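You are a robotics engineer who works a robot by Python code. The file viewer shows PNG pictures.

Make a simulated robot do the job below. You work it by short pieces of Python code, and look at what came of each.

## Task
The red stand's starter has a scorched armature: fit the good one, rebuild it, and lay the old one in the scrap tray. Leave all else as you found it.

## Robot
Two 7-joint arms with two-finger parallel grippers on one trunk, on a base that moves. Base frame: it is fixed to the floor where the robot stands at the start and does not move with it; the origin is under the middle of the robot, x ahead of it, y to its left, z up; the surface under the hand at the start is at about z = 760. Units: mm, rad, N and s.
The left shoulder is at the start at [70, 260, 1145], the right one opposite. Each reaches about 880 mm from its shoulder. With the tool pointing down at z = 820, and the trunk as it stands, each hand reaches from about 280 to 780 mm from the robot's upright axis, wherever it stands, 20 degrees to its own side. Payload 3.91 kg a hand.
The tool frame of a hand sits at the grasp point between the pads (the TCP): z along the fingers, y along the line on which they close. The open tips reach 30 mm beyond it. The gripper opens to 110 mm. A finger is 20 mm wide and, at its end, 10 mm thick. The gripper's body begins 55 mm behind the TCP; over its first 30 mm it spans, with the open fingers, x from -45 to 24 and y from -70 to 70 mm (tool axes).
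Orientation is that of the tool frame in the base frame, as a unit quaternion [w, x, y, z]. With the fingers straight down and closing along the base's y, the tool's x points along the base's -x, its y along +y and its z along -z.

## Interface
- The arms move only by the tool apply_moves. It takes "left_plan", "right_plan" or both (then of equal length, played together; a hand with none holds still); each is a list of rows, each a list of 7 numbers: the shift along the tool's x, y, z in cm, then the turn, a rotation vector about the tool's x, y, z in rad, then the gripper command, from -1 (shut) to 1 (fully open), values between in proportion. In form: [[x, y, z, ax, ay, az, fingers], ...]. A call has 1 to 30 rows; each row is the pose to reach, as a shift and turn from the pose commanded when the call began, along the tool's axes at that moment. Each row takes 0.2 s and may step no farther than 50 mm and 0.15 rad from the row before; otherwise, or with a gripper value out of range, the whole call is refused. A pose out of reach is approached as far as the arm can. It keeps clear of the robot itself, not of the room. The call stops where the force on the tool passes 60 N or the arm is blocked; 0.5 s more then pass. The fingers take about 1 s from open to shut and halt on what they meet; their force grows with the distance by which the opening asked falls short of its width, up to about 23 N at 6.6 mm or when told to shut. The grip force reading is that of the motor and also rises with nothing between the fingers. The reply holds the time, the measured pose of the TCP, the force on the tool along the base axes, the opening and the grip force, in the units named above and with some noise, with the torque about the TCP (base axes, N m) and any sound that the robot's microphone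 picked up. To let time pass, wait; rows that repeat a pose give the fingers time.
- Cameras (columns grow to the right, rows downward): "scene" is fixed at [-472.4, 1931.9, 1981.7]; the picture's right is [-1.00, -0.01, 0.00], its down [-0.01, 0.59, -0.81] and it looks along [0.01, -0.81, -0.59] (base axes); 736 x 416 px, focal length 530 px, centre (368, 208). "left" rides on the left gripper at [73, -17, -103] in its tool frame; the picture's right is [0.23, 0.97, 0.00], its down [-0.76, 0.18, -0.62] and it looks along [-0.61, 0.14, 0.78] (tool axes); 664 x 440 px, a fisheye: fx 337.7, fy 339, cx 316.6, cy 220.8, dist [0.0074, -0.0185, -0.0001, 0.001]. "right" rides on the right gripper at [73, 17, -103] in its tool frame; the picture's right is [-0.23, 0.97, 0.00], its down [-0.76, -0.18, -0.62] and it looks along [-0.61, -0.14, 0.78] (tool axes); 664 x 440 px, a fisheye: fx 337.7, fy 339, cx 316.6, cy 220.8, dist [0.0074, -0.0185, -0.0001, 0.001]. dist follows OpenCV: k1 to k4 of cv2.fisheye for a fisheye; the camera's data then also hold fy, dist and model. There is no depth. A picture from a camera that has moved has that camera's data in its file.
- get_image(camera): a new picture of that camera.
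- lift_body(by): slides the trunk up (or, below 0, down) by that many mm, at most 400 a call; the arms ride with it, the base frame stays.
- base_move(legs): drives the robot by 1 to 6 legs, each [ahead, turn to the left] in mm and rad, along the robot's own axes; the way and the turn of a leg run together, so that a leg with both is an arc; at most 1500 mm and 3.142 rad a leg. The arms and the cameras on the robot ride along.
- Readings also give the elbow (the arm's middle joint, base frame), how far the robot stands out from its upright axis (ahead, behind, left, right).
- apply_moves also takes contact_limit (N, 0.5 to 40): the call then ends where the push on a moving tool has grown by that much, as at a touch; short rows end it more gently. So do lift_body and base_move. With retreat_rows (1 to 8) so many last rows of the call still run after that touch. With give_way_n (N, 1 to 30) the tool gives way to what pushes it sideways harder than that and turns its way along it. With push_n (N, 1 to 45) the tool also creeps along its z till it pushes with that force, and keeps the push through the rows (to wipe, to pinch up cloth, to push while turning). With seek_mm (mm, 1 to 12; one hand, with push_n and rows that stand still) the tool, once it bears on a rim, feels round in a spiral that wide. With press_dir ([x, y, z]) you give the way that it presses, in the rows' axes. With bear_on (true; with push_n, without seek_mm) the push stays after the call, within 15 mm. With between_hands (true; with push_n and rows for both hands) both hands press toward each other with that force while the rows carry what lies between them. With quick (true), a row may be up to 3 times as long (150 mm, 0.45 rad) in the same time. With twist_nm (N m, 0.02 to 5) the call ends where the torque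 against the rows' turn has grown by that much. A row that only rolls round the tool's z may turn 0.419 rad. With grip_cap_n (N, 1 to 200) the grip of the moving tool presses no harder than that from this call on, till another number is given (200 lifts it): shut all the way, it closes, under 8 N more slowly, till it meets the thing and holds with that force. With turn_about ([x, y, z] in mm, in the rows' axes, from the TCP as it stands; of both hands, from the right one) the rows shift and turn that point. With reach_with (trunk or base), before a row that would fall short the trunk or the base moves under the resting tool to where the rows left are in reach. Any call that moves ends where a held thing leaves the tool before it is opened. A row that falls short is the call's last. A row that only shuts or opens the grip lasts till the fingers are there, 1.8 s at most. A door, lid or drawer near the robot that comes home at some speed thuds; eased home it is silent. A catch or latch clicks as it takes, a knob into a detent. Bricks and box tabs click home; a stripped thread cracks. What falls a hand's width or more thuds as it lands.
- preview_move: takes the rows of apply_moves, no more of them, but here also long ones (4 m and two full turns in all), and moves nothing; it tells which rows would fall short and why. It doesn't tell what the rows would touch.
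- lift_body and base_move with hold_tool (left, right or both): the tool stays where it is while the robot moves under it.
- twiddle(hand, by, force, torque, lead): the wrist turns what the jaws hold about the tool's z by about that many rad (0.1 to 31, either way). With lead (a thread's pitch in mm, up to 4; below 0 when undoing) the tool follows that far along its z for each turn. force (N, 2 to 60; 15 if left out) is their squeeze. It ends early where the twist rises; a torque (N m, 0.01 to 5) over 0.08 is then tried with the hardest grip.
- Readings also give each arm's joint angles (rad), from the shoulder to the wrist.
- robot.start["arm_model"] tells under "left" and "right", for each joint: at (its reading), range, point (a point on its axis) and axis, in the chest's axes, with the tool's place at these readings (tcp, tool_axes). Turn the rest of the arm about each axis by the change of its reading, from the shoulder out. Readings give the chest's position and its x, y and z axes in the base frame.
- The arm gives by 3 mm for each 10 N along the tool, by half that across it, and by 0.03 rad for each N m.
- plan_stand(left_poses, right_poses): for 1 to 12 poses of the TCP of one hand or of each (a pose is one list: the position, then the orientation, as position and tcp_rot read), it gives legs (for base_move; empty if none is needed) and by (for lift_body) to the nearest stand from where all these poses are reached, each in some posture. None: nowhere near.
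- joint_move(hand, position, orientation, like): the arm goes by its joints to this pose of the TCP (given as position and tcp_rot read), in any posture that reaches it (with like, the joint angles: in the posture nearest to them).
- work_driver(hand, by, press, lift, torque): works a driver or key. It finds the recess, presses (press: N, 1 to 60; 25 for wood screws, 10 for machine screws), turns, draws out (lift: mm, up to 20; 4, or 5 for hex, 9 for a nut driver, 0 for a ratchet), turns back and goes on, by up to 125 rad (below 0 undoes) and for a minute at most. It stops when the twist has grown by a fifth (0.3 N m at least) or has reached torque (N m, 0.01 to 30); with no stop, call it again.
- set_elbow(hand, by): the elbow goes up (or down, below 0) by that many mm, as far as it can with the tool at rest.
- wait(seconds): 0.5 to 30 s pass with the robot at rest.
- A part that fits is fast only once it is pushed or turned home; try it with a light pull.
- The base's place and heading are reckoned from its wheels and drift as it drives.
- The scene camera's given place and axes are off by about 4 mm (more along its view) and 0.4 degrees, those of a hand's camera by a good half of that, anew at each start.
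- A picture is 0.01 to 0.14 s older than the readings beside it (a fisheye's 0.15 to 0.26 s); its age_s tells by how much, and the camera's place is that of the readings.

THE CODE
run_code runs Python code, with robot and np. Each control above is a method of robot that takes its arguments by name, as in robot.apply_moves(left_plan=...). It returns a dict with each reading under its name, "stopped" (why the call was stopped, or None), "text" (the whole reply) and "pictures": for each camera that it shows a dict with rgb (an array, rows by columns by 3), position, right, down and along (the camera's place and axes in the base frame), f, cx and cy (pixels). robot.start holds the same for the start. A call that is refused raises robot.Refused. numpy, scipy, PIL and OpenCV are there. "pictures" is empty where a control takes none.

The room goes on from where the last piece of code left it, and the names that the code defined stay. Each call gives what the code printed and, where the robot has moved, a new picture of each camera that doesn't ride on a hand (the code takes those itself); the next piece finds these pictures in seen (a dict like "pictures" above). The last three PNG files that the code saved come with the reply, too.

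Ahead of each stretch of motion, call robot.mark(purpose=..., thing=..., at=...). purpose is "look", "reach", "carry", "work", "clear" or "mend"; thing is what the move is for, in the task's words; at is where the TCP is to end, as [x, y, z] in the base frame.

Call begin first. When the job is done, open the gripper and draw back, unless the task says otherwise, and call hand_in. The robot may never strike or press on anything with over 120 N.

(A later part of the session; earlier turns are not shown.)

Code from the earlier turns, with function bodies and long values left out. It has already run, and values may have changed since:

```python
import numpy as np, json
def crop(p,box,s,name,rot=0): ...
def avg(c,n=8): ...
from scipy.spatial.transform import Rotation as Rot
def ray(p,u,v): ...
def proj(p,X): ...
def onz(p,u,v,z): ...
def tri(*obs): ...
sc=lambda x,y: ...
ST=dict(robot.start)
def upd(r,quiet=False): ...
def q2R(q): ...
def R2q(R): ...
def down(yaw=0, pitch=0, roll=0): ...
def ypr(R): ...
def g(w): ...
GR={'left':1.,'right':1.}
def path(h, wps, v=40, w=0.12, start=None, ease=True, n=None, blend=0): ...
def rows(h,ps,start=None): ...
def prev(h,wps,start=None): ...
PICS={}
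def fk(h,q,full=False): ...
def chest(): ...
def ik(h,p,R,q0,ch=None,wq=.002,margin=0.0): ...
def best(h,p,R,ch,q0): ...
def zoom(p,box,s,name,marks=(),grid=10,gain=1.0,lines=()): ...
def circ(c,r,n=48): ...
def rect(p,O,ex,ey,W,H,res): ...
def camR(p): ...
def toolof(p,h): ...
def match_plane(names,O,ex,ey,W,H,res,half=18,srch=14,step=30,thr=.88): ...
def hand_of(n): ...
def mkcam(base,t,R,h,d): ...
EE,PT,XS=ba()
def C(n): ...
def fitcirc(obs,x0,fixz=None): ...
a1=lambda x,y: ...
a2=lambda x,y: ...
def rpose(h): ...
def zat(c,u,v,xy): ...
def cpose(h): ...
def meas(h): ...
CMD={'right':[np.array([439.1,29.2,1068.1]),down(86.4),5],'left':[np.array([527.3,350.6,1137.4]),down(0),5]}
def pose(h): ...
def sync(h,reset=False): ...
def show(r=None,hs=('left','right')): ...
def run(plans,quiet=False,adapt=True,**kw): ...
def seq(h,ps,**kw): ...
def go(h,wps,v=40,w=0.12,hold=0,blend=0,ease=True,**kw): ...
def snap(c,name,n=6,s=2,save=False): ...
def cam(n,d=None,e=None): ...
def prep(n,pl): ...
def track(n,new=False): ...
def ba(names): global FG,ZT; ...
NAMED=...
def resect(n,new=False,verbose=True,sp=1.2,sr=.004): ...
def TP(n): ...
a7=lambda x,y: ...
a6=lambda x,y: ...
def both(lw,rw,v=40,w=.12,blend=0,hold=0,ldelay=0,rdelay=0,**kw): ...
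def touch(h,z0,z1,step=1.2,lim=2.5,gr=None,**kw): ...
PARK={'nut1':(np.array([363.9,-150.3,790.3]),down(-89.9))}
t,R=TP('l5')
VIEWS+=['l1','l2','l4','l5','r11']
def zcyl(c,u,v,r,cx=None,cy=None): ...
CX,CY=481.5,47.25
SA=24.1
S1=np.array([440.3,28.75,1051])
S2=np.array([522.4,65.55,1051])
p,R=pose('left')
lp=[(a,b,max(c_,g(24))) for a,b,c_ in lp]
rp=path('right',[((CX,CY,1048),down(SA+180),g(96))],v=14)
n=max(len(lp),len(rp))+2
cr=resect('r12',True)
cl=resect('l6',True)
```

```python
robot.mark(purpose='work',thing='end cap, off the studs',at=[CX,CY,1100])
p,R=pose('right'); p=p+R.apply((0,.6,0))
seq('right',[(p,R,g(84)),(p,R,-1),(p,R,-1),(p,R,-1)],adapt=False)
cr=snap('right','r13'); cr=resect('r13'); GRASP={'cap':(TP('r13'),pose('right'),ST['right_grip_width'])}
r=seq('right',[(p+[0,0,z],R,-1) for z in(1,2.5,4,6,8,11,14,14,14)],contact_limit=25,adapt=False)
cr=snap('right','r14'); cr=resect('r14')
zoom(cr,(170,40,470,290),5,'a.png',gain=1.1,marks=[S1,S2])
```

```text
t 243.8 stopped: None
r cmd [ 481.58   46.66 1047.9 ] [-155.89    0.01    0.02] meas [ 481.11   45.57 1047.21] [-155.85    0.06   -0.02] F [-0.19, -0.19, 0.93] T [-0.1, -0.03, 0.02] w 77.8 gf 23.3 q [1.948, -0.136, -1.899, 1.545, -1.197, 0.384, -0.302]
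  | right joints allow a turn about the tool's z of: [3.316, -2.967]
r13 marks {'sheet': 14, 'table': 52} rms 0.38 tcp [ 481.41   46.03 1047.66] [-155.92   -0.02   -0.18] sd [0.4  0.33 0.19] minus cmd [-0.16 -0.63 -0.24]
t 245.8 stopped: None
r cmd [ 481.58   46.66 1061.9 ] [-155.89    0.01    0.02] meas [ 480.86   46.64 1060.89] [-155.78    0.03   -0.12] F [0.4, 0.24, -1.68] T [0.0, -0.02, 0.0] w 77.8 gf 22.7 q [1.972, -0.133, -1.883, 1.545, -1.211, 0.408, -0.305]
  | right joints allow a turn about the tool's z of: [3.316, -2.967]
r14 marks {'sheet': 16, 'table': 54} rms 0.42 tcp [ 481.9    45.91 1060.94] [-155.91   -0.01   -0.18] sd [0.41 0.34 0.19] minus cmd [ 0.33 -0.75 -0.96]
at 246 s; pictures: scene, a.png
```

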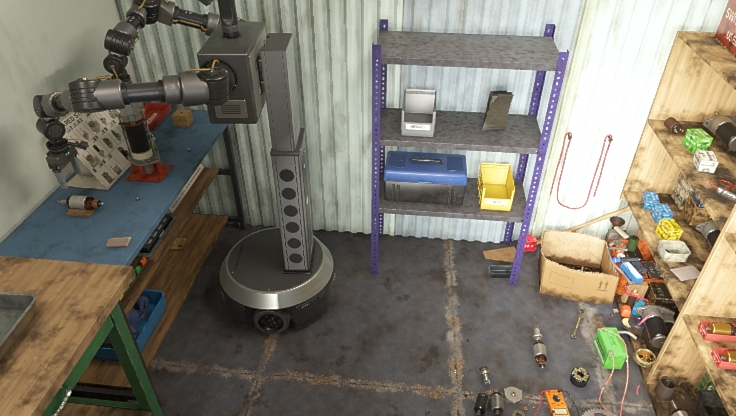

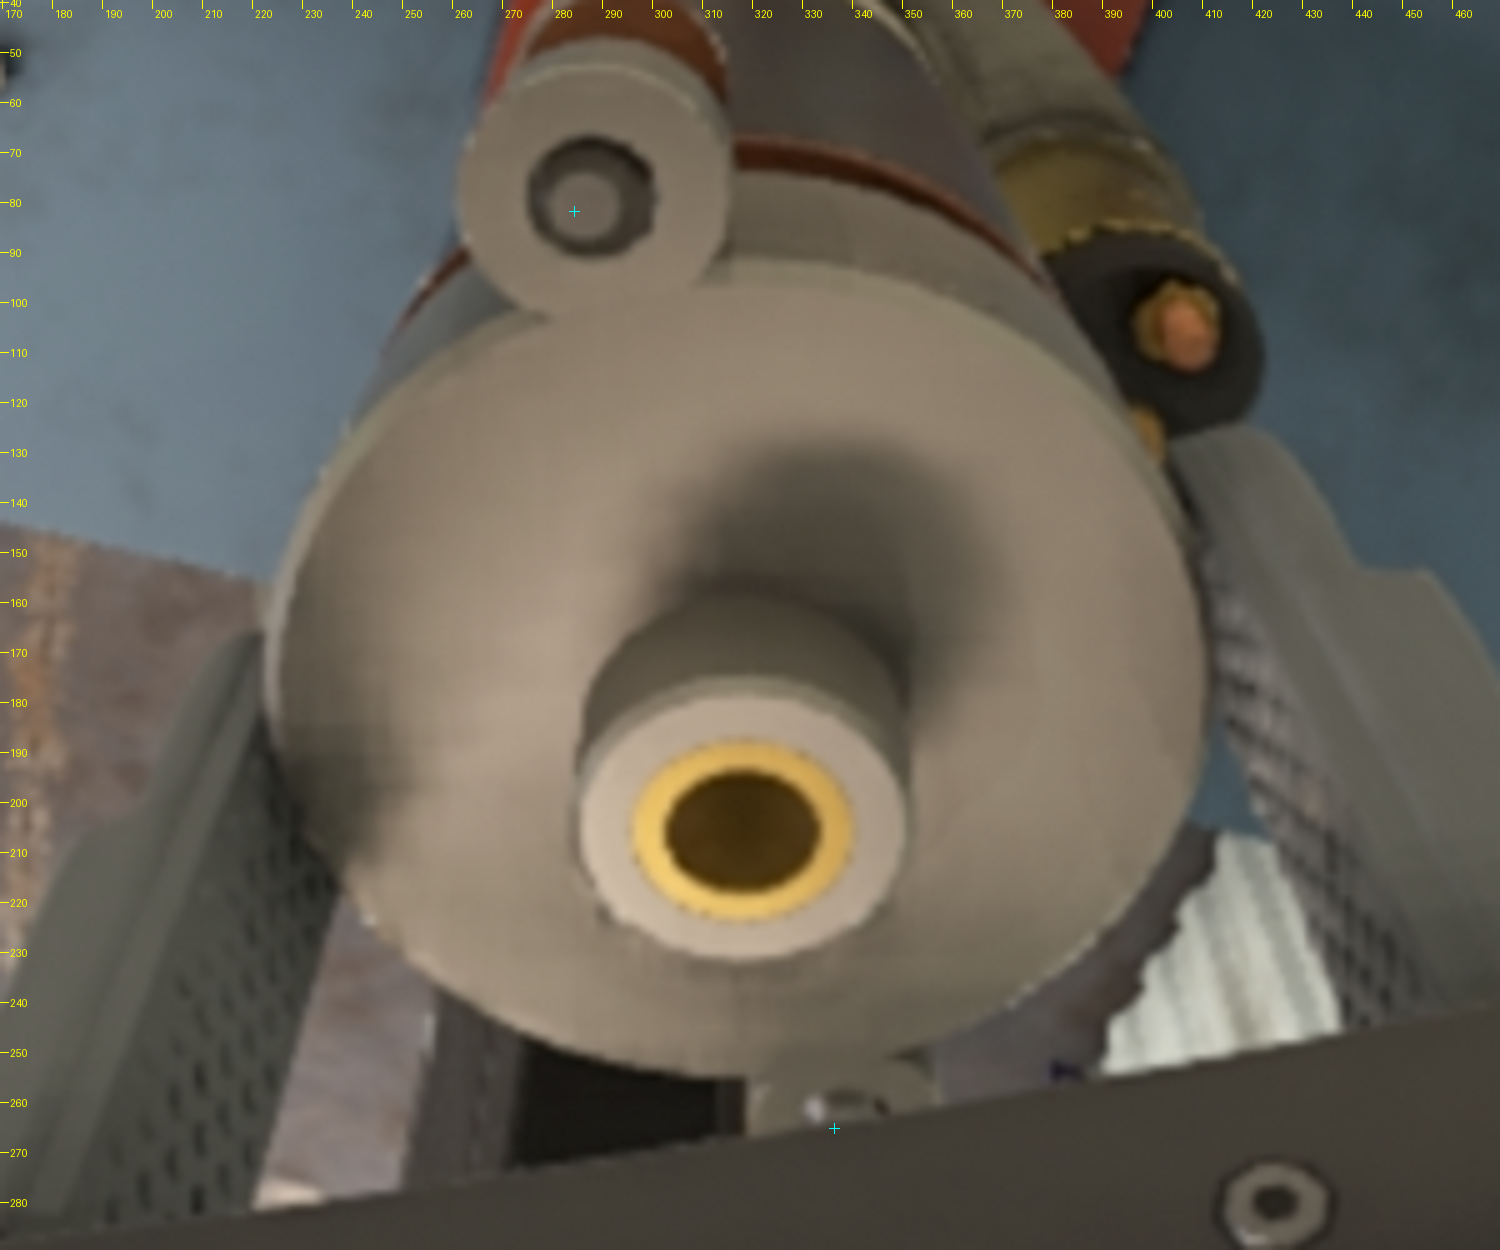

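```python
robot.mark(purpose='carry',thing='end cap, to the bench',at=[470,-175,795])
p,R=pose('right')
ps=[(p+[0,0,z],R,-1) for z in(6,16,30,45)]+path('right',[((478,-30,1125),R),((470,-165,1080),R),((470,-175,950),R),((470,-175,806),R)],start=(p+[0,0,45],R),blend=.7)
run({'right':ps})
touch('right',799,790)
cr=snap('right','r15'); cr=resect('r15',True); crop(PICS['r15'],(0,0,664,440),2,'a.png')
```

```text
t 250.0 stopped: None
r cmd [ 470.07 -175.16  805.51] [-155.87    0.02   -0.01] meas [ 470.28 -175.66  804.02] [-155.79    0.06   -0.1 ] F [-0.7, -0.2, -1.7] T [0.01, 0.03, -0.03] w 77.8 gf 22.5 q [1.503, 0.339, -2.182, 1.73, -0.951, -0.155, -0.634]
  | right joints allow a turn about the tool's z of: [3.84, -2.443]
t 251.8 stopped: stopped in row 7 (right hand): the force on the tool changed by as much as was asked; the commanded pose now lies on the row's line, as far along as the tool got
r cmd [ 470.23 -175.58  795.87] [-155.76    0.04   -0.13] meas [ 470.23 -175.58  795.87] [-155.76    0.04   -0.13] F [-0.5, -0.7, -2.2] T [0.0, -0.03, 0.06] w 77.8 gf 22.6 q [1.487, 0.332, -2.183, 1.707, -0.942, -0.159, -0.646]
  | right joints allow a turn about the tool's z of: [3.84, -2.443]
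  | stopped in row 7 (right hand): the force on the tool changed by as much as was asked; the commanded pose now lies on the row's line, as far along as the tool got
few marks 4
at 252 s; pictures: scene, a.png
```

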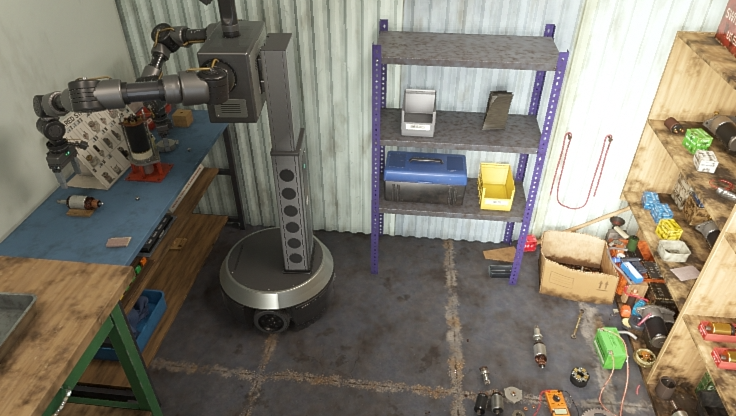

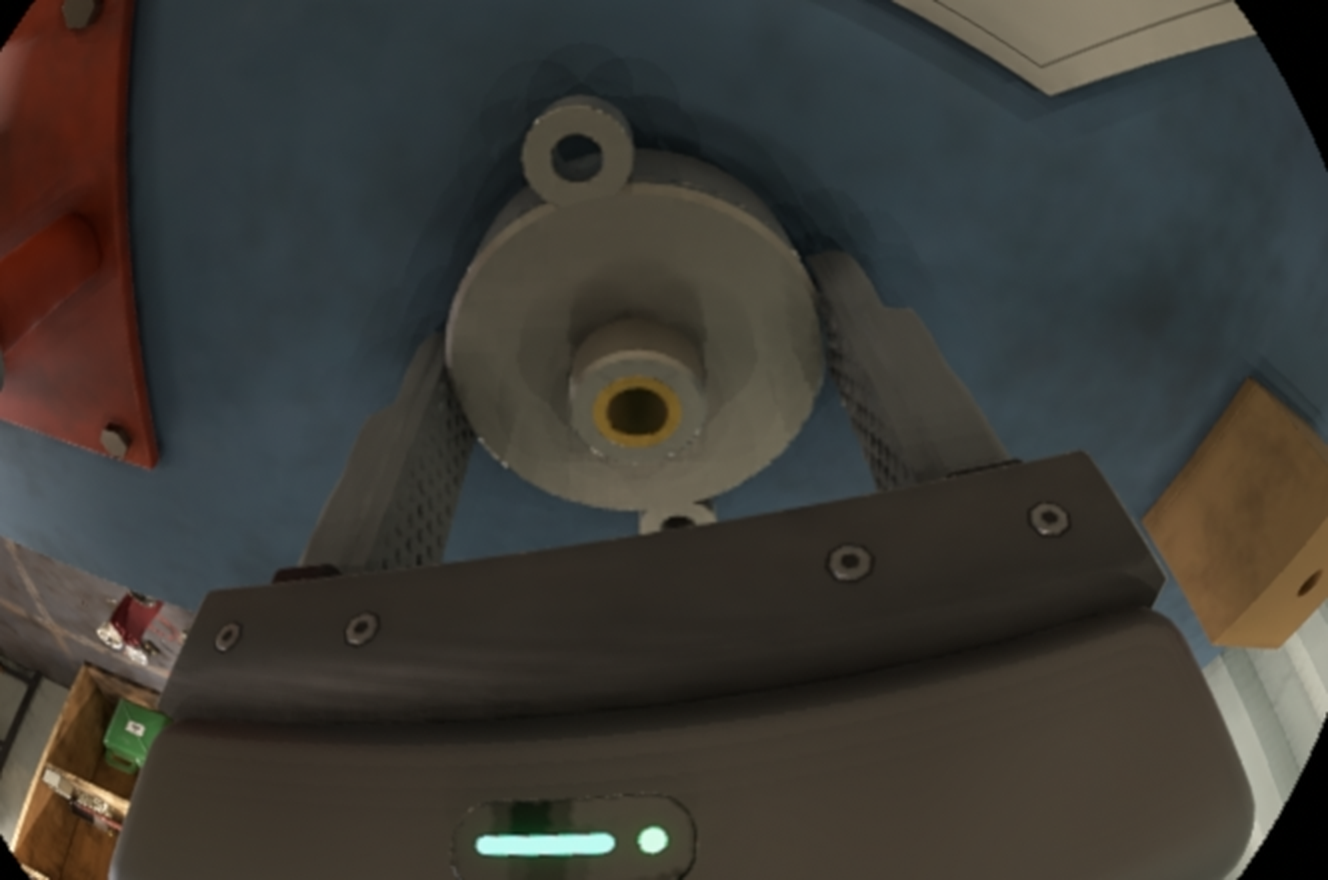

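```python
PARK['cap']=pose('right')
robot.mark(purpose='clear',thing='end cap',at=[470,-175,850])
p,R=pose('right')
seq('right',[(p,R,g(92)),(p,R,g(92)),(p+[0,0,6],R,g(92)),(p+[0,0,25],R,g(92))],quiet=True,adapt=False)
cr=snap('right','r16'); crop(PICS['r16'],(132,20,532,300),3,'b.png')
robot.mark(purpose='reach',thing='brushes in the starter',at=[CX,CY,1105])
go('right',[((470,-170,950),R,g(80)),((472,-140,1090),R,g(50)),((478,-20,1115),R,g(40)),((CX,CY,1105),R,g(40))],blend=.8,hold=2)
cr=snap('right','r17'); cr=resect('r17',True)
zoom(cr,(210,25,420,225),7,'a.png',gain=1.3,marks=[S1,S2])
```

```text
t 256.7 stopped: None
r cmd [ 480.23   46.79 1105.3 ] [-155.82   -0.09   -0.1 ] meas [ 478.95   46.34 1105.61] [-155.87   -0.22   -0.07] F [-0.13, 0.17, -0.08] T [0.01, 0.0, -0.01] w 40.4 gf 0.0 q [2.061, -0.126, -1.861, 1.541, -1.227, 0.496, -0.309]
  | right joints allow a turn about the tool's z of: [3.316, -2.967]
r17 marks {'sheet': 15, 'table': 46} rms 0.47 tcp [ 479.18   45.97 1105.8 ] [-156.02   -0.07   -0.12] sd [0.51 0.42 0.21] minus cmd [-1.05 -0.82  0.49]
at 257 s; pictures: scene, b.png, a.png
```

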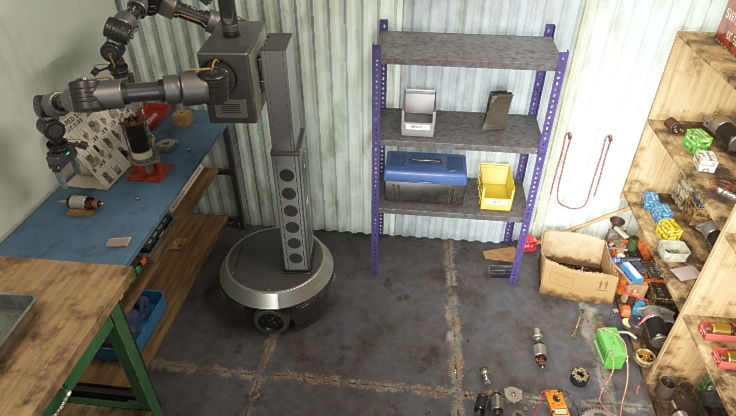

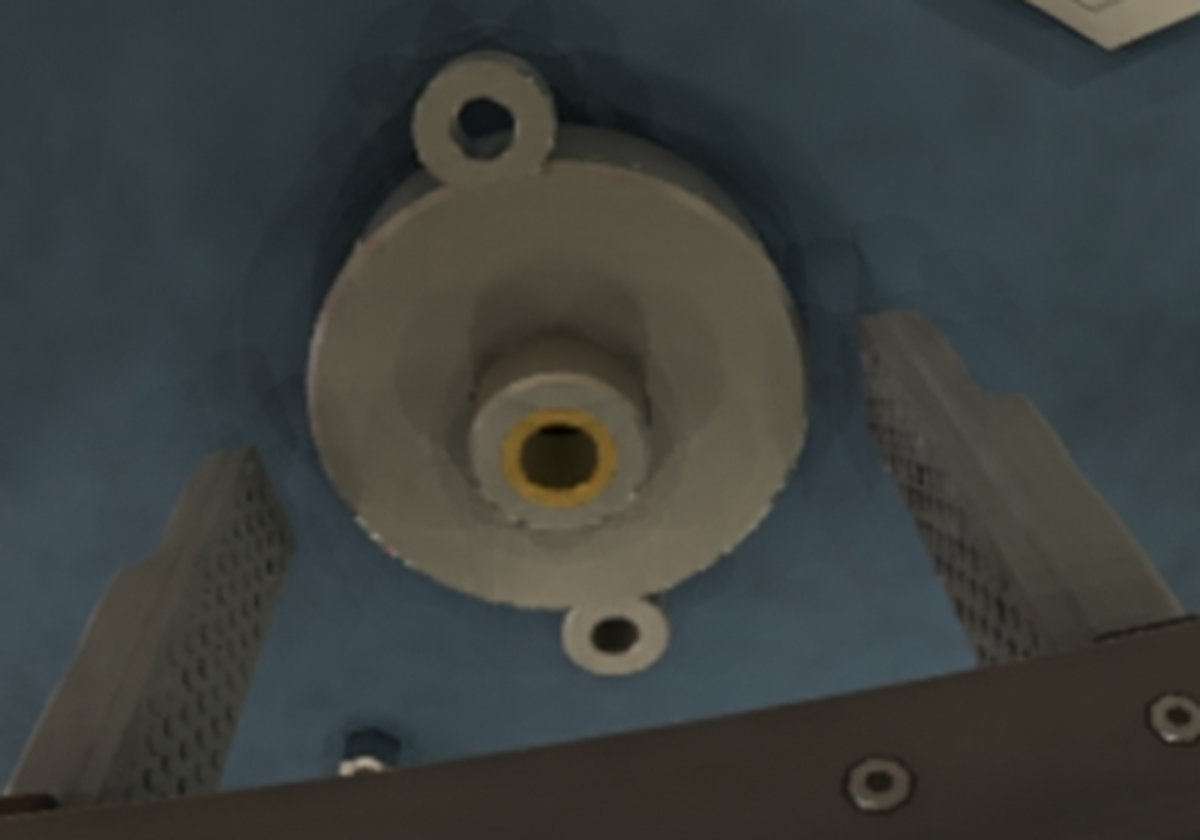

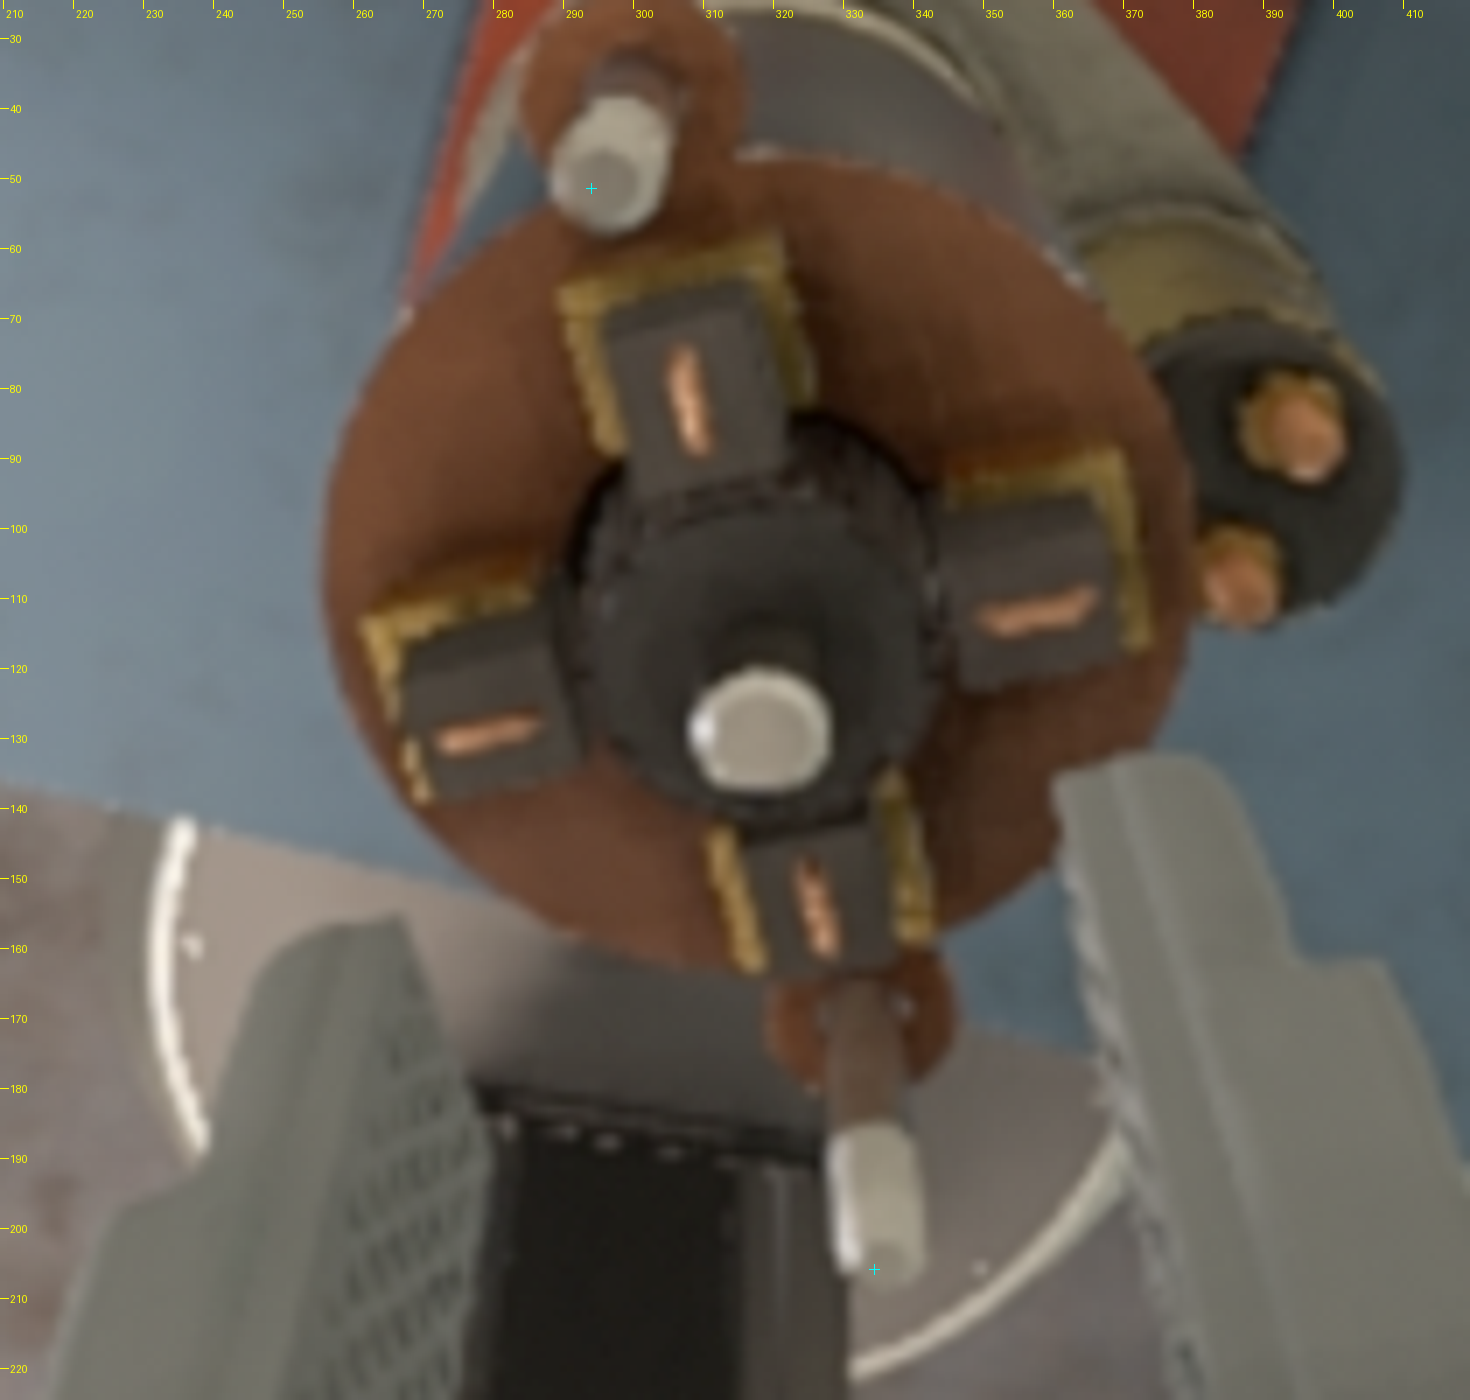

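```python
NAMED['tip1']=[('r3',318,160),('r5',317.8,176.3),('r6',318.8,176.2),('r11',332.2,209.5),('r17',335.8,205.3)]
NAMED['tip2']=[('r11',291.2,56.3),('r12',287.2,91.3),('r14',286.3,80.5),('r17',295.5,50.8),('l4',320.3,181.5)]
NAMED['bush']=[('r1',*a1(1018,675)),('l1',231,145.5),('r11',313.7,139.5),('r12',320,205.7)]
VIEWS+=['r12','r14','r17']
for n in VIEWS: track(n)
ba(VIEWS)
c=C('r17'); b7=lambda x,y:(210+x/7-.5,25+y/7-.5)
AX=(PT['tip1']+PT['tip2'])[:2]/2; print('axis',AX,np.degrees(np.arctan2(*(PT['tip2']-PT['tip1'])[1::-1])))
def loc(X):
    d=np.array(X)[...,:2]-AX; a=np.radians(SA); return np.stack([d[...,0]*np.cos(a)+d[...,1]*np.sin(a),-d[...,0]*np.sin(a)+d[...,1]*np.cos(a),np.array(X)[...,2]],-1)
def symz(pts):
    zs=np.arange(1000,1050,.1); e=[np.linalg.norm(np.mean([onz(c,*b7(*q),z)[:2] for q in pts],0)-AX) for z in zs]; z=zs[np.argmin(e)]
    print('z',z.round(1),'err',min(e).round(2),[loc(onz(c,*b7(*q),z))[:2].round(1).tolist() for q in pts]); return z
symz([(688,400),(1036,612),(818,908),(488,735)])
symz([(762,735)])
symz([(557,290),(780,235),(1122,450),(1152,648),(932,940),(745,972),(412,800),(360,622)])
symz([(612,355),(755,315),(1100,545),(1120,655),(897,965),(775,975),(432,800),(400,690)])
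symz([(632,500),(788,468),(945,580),(965,690),(872,815),(742,842),(585,760),(555,645)])
zoom(c,(255,50,385,175),11,'a.png',gain=1.6)
```

```text
n 262 med 0.12076302605740759 fing [-0.32  0.81 -0.02] table [758.5    0.11  -0.  ]
right [-0.62 -0.68 -0.34] [ 0.05 -0.12  0.05]
left [ 2.58 -2.08  0.51] [0.07 0.08 0.09]
r0 131 [-0.1   0.23 -0.67] [-0.04  0.14 -0.13] tcp [ 600.46 -199.93 1193.58]
r2 98 [-0.08  0.7   0.59] [ 0.02  0.12 -0.04] tcp [ 437.04   28.64 1118.49]
r1 160 [2.01 0.4  0.84] [-0.04  0.    0.03] tcp [ 476.82  -28.48 1151.  ]
l0 126 [0.07 1.   0.27] [ 0.02  0.02 -0.01] tcp [ 527.99  351.27 1138.38]
r7 125 [-0.75  0.84 -0.69] [-0.06  0.02 -0.14] tcp [ 440.74   29.27 1079.74]
r3 91 [ 0.11 -0.13 -0.18] [ 0.08 -0.08  0.11] tcp [ 440.01   27.47 1087.22]
r5 86 [0.91 0.   0.37] [ 0.02 -0.13  0.07] tcp [ 440.31   29.2  1069.47]
r6 84 [ 0.09 -0.42  0.67] [0.06 0.34 0.01] tcp [ 440.59   28.18 1070.97]
l1 88 [-0.45 -0.46  0.18] [ 0.06  0.02 -0.01] tcp [ 521.54   65.3  1091.13]
l2 86 [-0.55 -0.1   0.44] [0.02 0.06 0.04] tcp [ 521.51   65.43 1070.16]
l4 130 [-0.13 -0.18 -1.02] [-0.09 -0.09 -0.01] tcp [ 523.31   65.68 1072.89]
l5 133 [ 0.01 -0.46 -0.47] [-0.05 -0.09  0.03] tcp [ 522.54   65.44 1079.3 ]
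r11 55 [ 0.18 -0.65 -0.36] [-0.09  0.03  0.1 ] tcp [ 481.49   45.21 1104.43]
r12 68 [ 0.04  0.63 -0.14] [-0.04  0.01  0.02] tcp [ 481.04   47.74 1047.56]
r14 73 [ 0.24 -0.23 -0.48] [ 0.09 -0.05 -0.04] tcp [ 481.46   46.42 1060.92]
r17 67 [-0.85  0.01  0.37] [-0.05  0.01 -0.14] tcp [ 478.74   46.58 1105.82]
nut1top [ 440.26   28.28 1048.05]
tip1 [ 440.41   28.73 1051.  ]
T1 [462.79 -19.14 926.43]
commtip [552.58 316.53 798.75]
hole [ 463.65 -414.3   817.96]
bush [ 481.79   47.29 1050.26]
nut2top [ 522.68   65.5  1046.86]
tip2 [ 522.39   65.52 1050.75]
axis [481.4   47.12] 24.169793732520986
z 1029.0 err 0.1 [[23.3, 0.1], [-0.0, -22.8], [-22.6, 0.1], [-0.5, 23.0]]
z 1042.9 err 0.22 [[-0.0, -0.2]]
z 1019.5 err 0.09 [[32.4, 8.9], [32.7, -9.4], [9.1, -32.8], [-8.9, -32.4], [-32.9, -8.5], [-32.4, 8.8], [-8.5, 33.3], [8.8, 32.7]]
z 1029.2 err 0.21 [[28.2, 4.9], [28.8, -6.4], [4.7, -28.8], [-5.0, -28.9], [-29.4, -5.4], [-28.0, 5.1], [-4.9, 29.2], [5.3, 28.8]]
z 1028.2 err 0.16 [[16.1, 6.5], [15.8, -6.0], [3.9, -16.2], [-5.9, -15.9], [-15.4, -6.2], [-15.4, 5.0], [-5.0, 15.9], [5.6, 15.6]]
at 257 s; pictures: a.png
```

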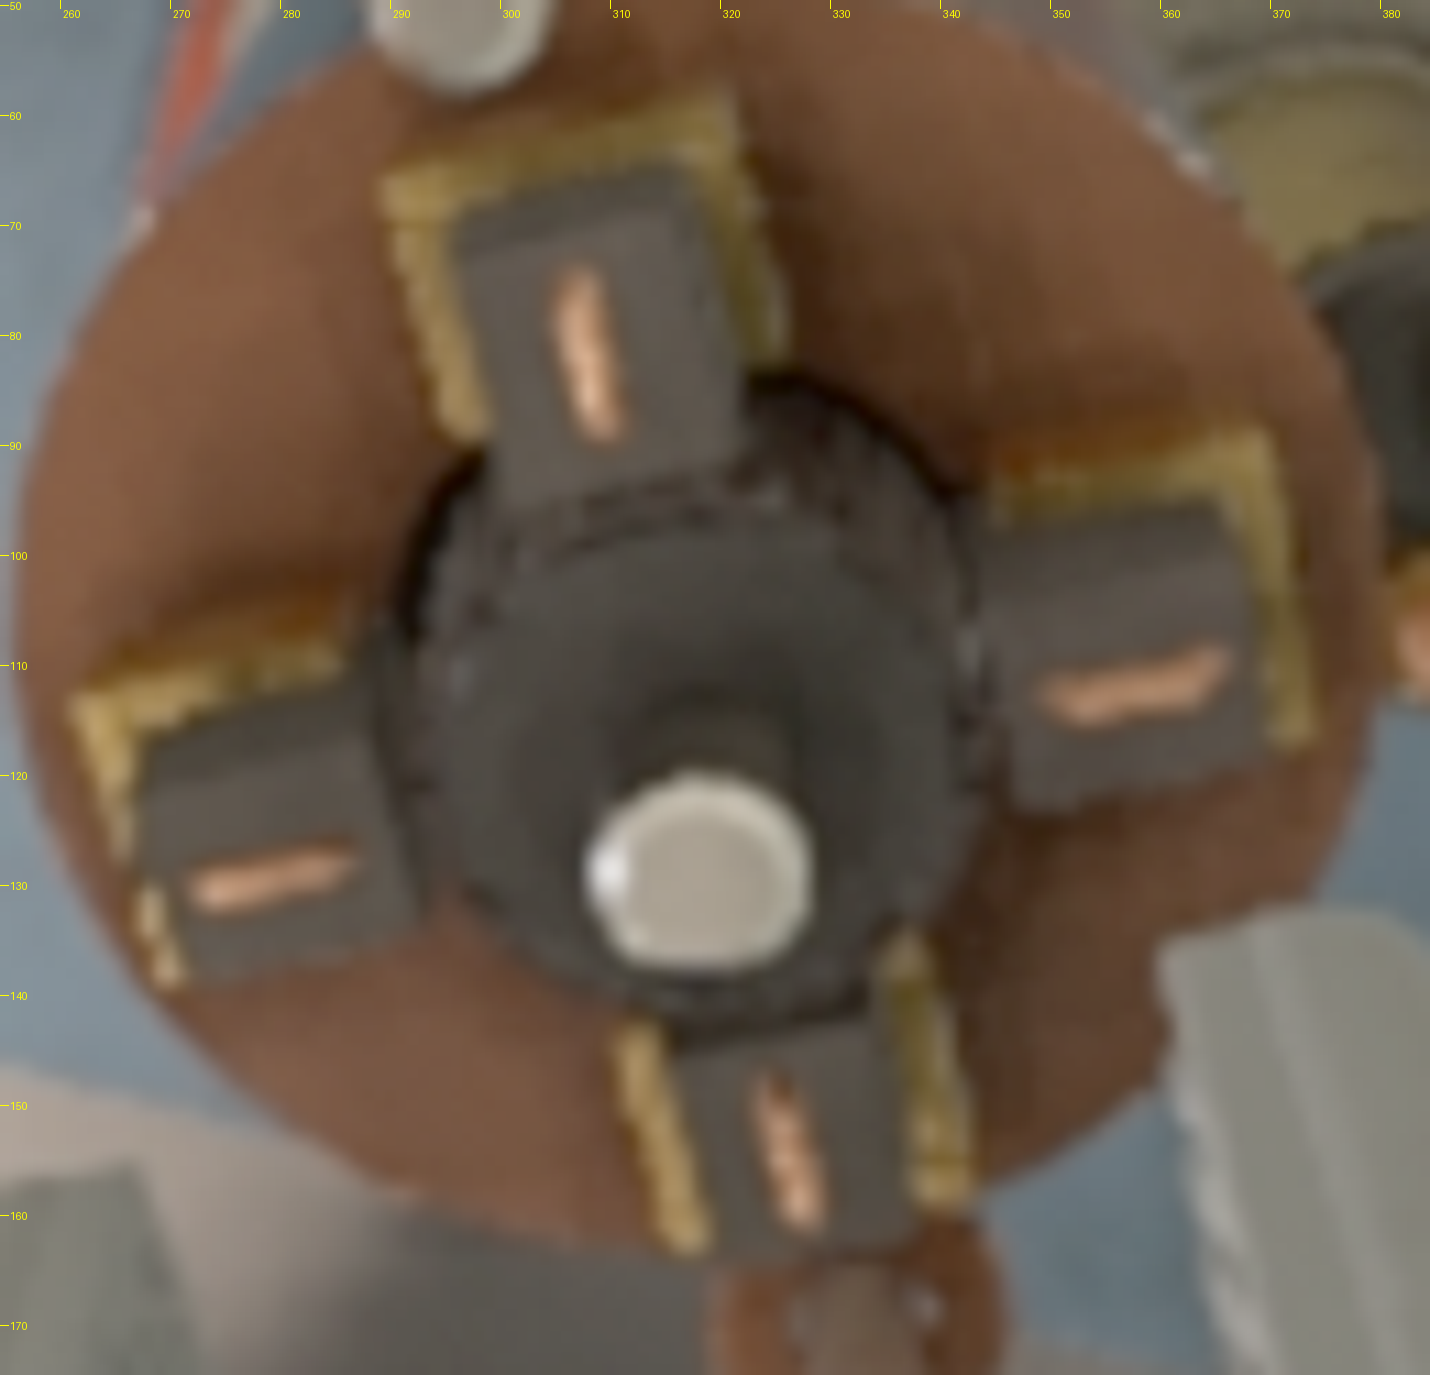

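```python
CX,CY=481.45,47.15; AX=np.array([CX,CY]); SA=24.15; S1=PT['tip1'].copy(); S2=PT['tip2'].copy()
U=np.array([np.cos(np.radians(SA)),np.sin(np.radians(SA)),0]); V=np.array([-U[1],U[0],0])
def W(u,v,z): return np.array([CX,CY,z])+u*U+v*V
def fix(n,k=.7):
    h=hand_of(n); t,R=TP(n); c=CMD[h]; c[0]=c[0]+k*(t-c[0]); c[1]=c[1]*Rot.from_rotvec(k*(c[1].inv()*R).as_rotvec()); c[2]=5
fix('r17')
BR={'C':((-1,0),SA+180),'A':((1,0),SA+180),'B':((0,-1),SA+90),'D':((0,1),SA+90)}
def bpos(b,z,r=26.5): d=BR[b][0]; return W(d[0]*r,d[1]*r,z)
robot.mark(purpose='reach',thing='near brush',at=list(bpos('C',1052)))
go('right',[(bpos('C',1082),down(BR['C'][1]),g(23)),(bpos('C',1064),None,None)],v=18,hold=2,blend=.5)
cr=snap('right','r18'); cr=resect('r18')
def bbox(b,z): d=np.array(BR[b][0]); e=np.array([-d[1],d[0]]); return [W(*(d*r+e*s),z) for r,s in((15.5,-6),(15.5,6),(29.5,6),(29.5,-6))]
zoom(cr,(240,40,400,230),7,'a.png',gain=1.4,marks=[S1,S2]+sum([bbox(b,1028.5) for b in BR],[]))
```

```text
t 258.2 stopped: None
r cmd [ 457.53   36.5  1064.  ] [-155.85   -0.01   -0.02] meas [ 458.84   37.47 1064.02] [-155.87   -0.04   -0.09] F [-0.21, 0.0, 0.09] T [-0.02, 0.02, 0.03] w 22.5 gf 0.1 q [2.0, -0.103, -1.881, 1.669, -1.173, 0.389, -0.209]
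  | right joints allow a turn about the tool's z of: [3.316, -2.967]
r18 marks {'sheet': 9, 'table': 46} rms 0.31 tcp [ 459.05   37.73 1063.54] [-155.92   -0.1    -0.1 ] sd [0.45 0.36 0.15] minus cmd [ 1.52  1.23 -0.46]
at 258 s; pictures: scene, a.png
```

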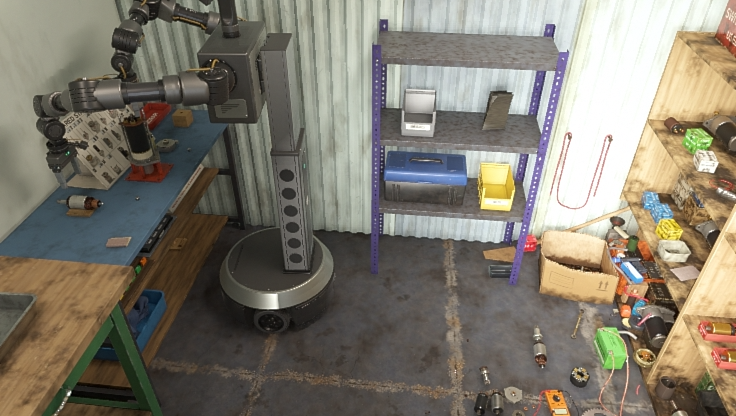

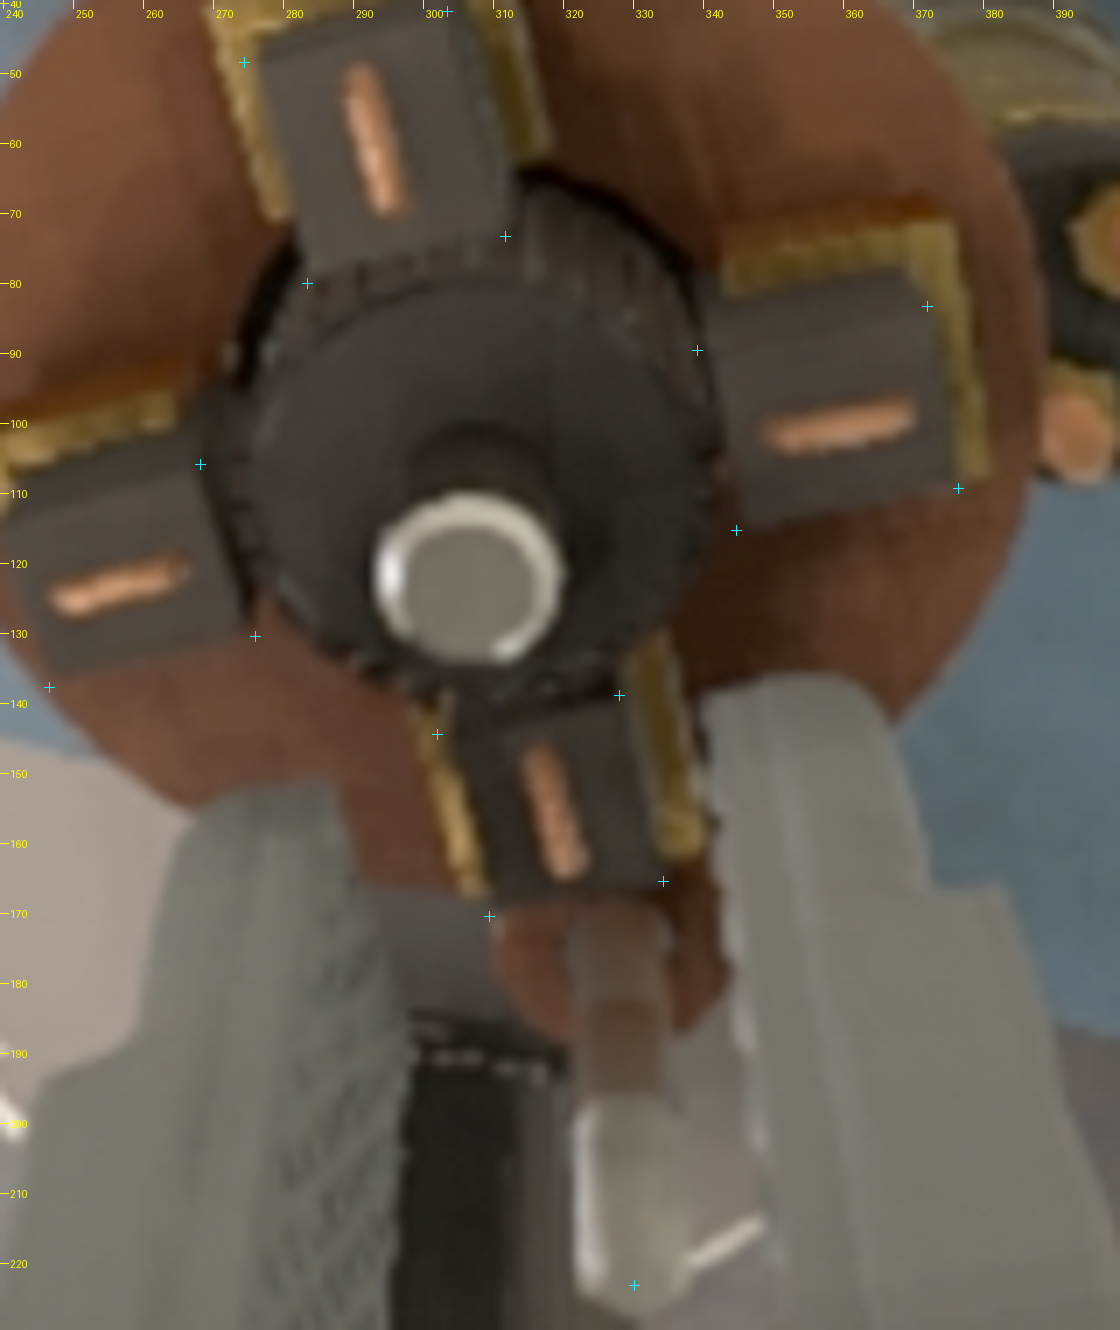

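```python
fix('r18',1.0)
Rb=down(BR['C'][1])
seq('right',[(bpos('C',z),Rb,g(23)) for z in(1060,1056,1053.5,1052,1052)],contact_limit=3,adapt=False)
p,R=pose('right')
seq('right',[(p,R,-1)]*3,adapt=False)
cr=snap('right','r19'); cr=resect('r19'); print(loc(TP('r19')[0]))
zoom(cr,(240,60,400,250),7,'a.png',gain=1.4,marks=[S1,S2]+sum([bbox(b,1028.5) for b in BR],[]))
```

```text
t 259.4 stopped: None
r cmd [ 457.27   36.31 1052.  ] [-155.85   -0.      0.  ] meas [ 456.32   36.98 1053.  ] [-155.84   -0.12   -0.11] F [-0.2, 1.2, -0.6] T [0.0, -0.02, -0.02] w 22.5 gf 0.0 q [1.977, -0.103, -1.89, 1.681, -1.166, 0.363, -0.199]
  | right joints allow a turn about the tool's z of: [3.142, -2.967]
t 260.6 stopped: None
r cmd [ 457.27   36.31 1052.  ] [-155.85   -0.      0.  ] meas [ 457.36   36.53 1052.29] [-155.83    0.13    0.36] F [-0.03, -0.14, 0.19] T [-0.04, 0.04, 0.02] w 11.0 gf 22.8 q [1.979, -0.108, -1.894, 1.676, -1.169, 0.368, -0.202]
  | right joints allow a turn about the tool's z of: [3.142, -2.967]
r19 marks {'sheet': 6, 'table': 46} rms 0.26 tcp [ 457.14   36.08 1051.81] [-155.89    0.05    0.37] sd [0.46 0.37 0.16] minus cmd [-0.13 -0.23 -0.19]
[ -26.71   -0.16 1051.81]
at 261 s; pictures: scene, a.png
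```

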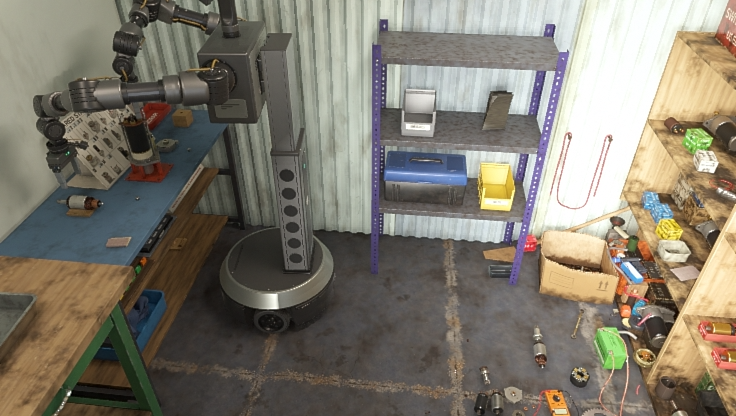

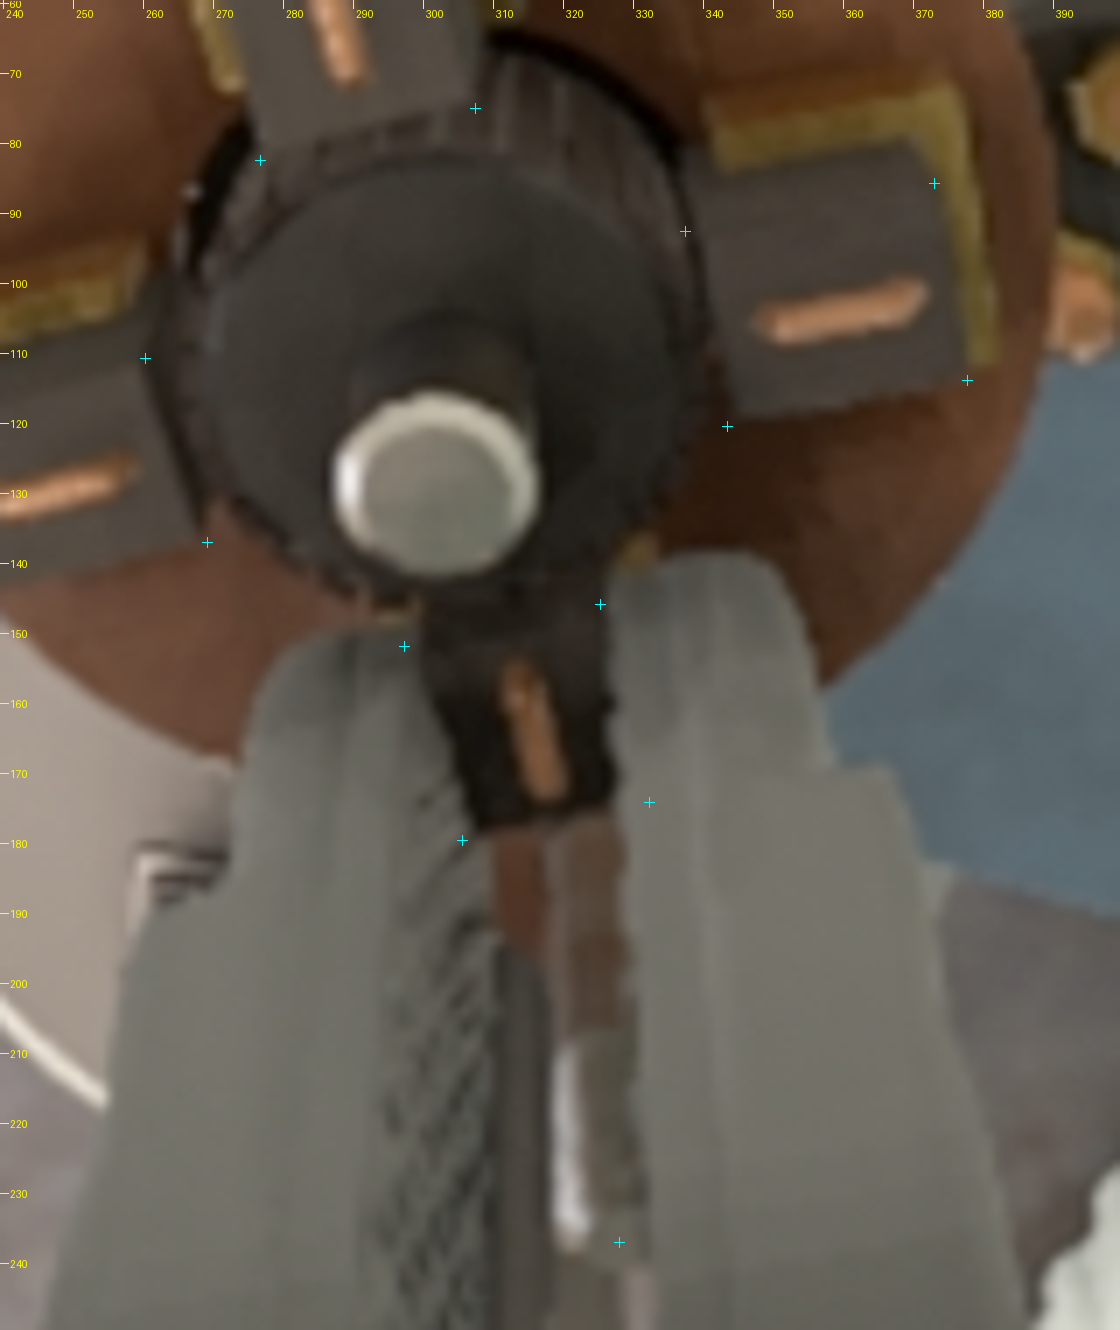

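```python
GRASP['C']=(TP('r19'),pose('right'),ST['right_grip_width'])
robot.mark(purpose='work',thing='near brush, out of its holder',at=list(bpos('C',1072)))
p,R=pose('right')
r=seq('right',[(p+[0,0,z],R,-1) for z in(1.5,3.5,6,9,13,17,20,20)],contact_limit=15,adapt=False)
cr=snap('right','r20'); cr=resect('r20'); print(loc(TP('r20')[0]))
zoom(cr,(240,60,400,250),7,'a.png',gain=1.4,marks=[S1,S2])
```

```text
t 262.5 stopped: None
r cmd [ 457.27   36.31 1072.  ] [-155.85   -0.      0.  ] meas [ 455.77   37.46 1073.14] [-155.85    0.09    0.42] F [-0.1, 0.1, 0.3] T [-0.01, -0.02, 0.01] w 11.0 gf 22.9 q [2.016, -0.103, -1.868, 1.674, -1.19, 0.407, -0.208]
  | right joints allow a turn about the tool's z of: [3.142, -2.967]
r20 marks {'sheet': 7, 'table': 48} rms 0.31 tcp [ 457.46   36.4  1071.1 ] [-155.92    0.02    0.35] sd [0.49 0.39 0.16] minus cmd [ 0.2   0.09 -0.9 ]
[ -26.28    0.   1071.1 ]
at 262 s; pictures: scene, a.png
```

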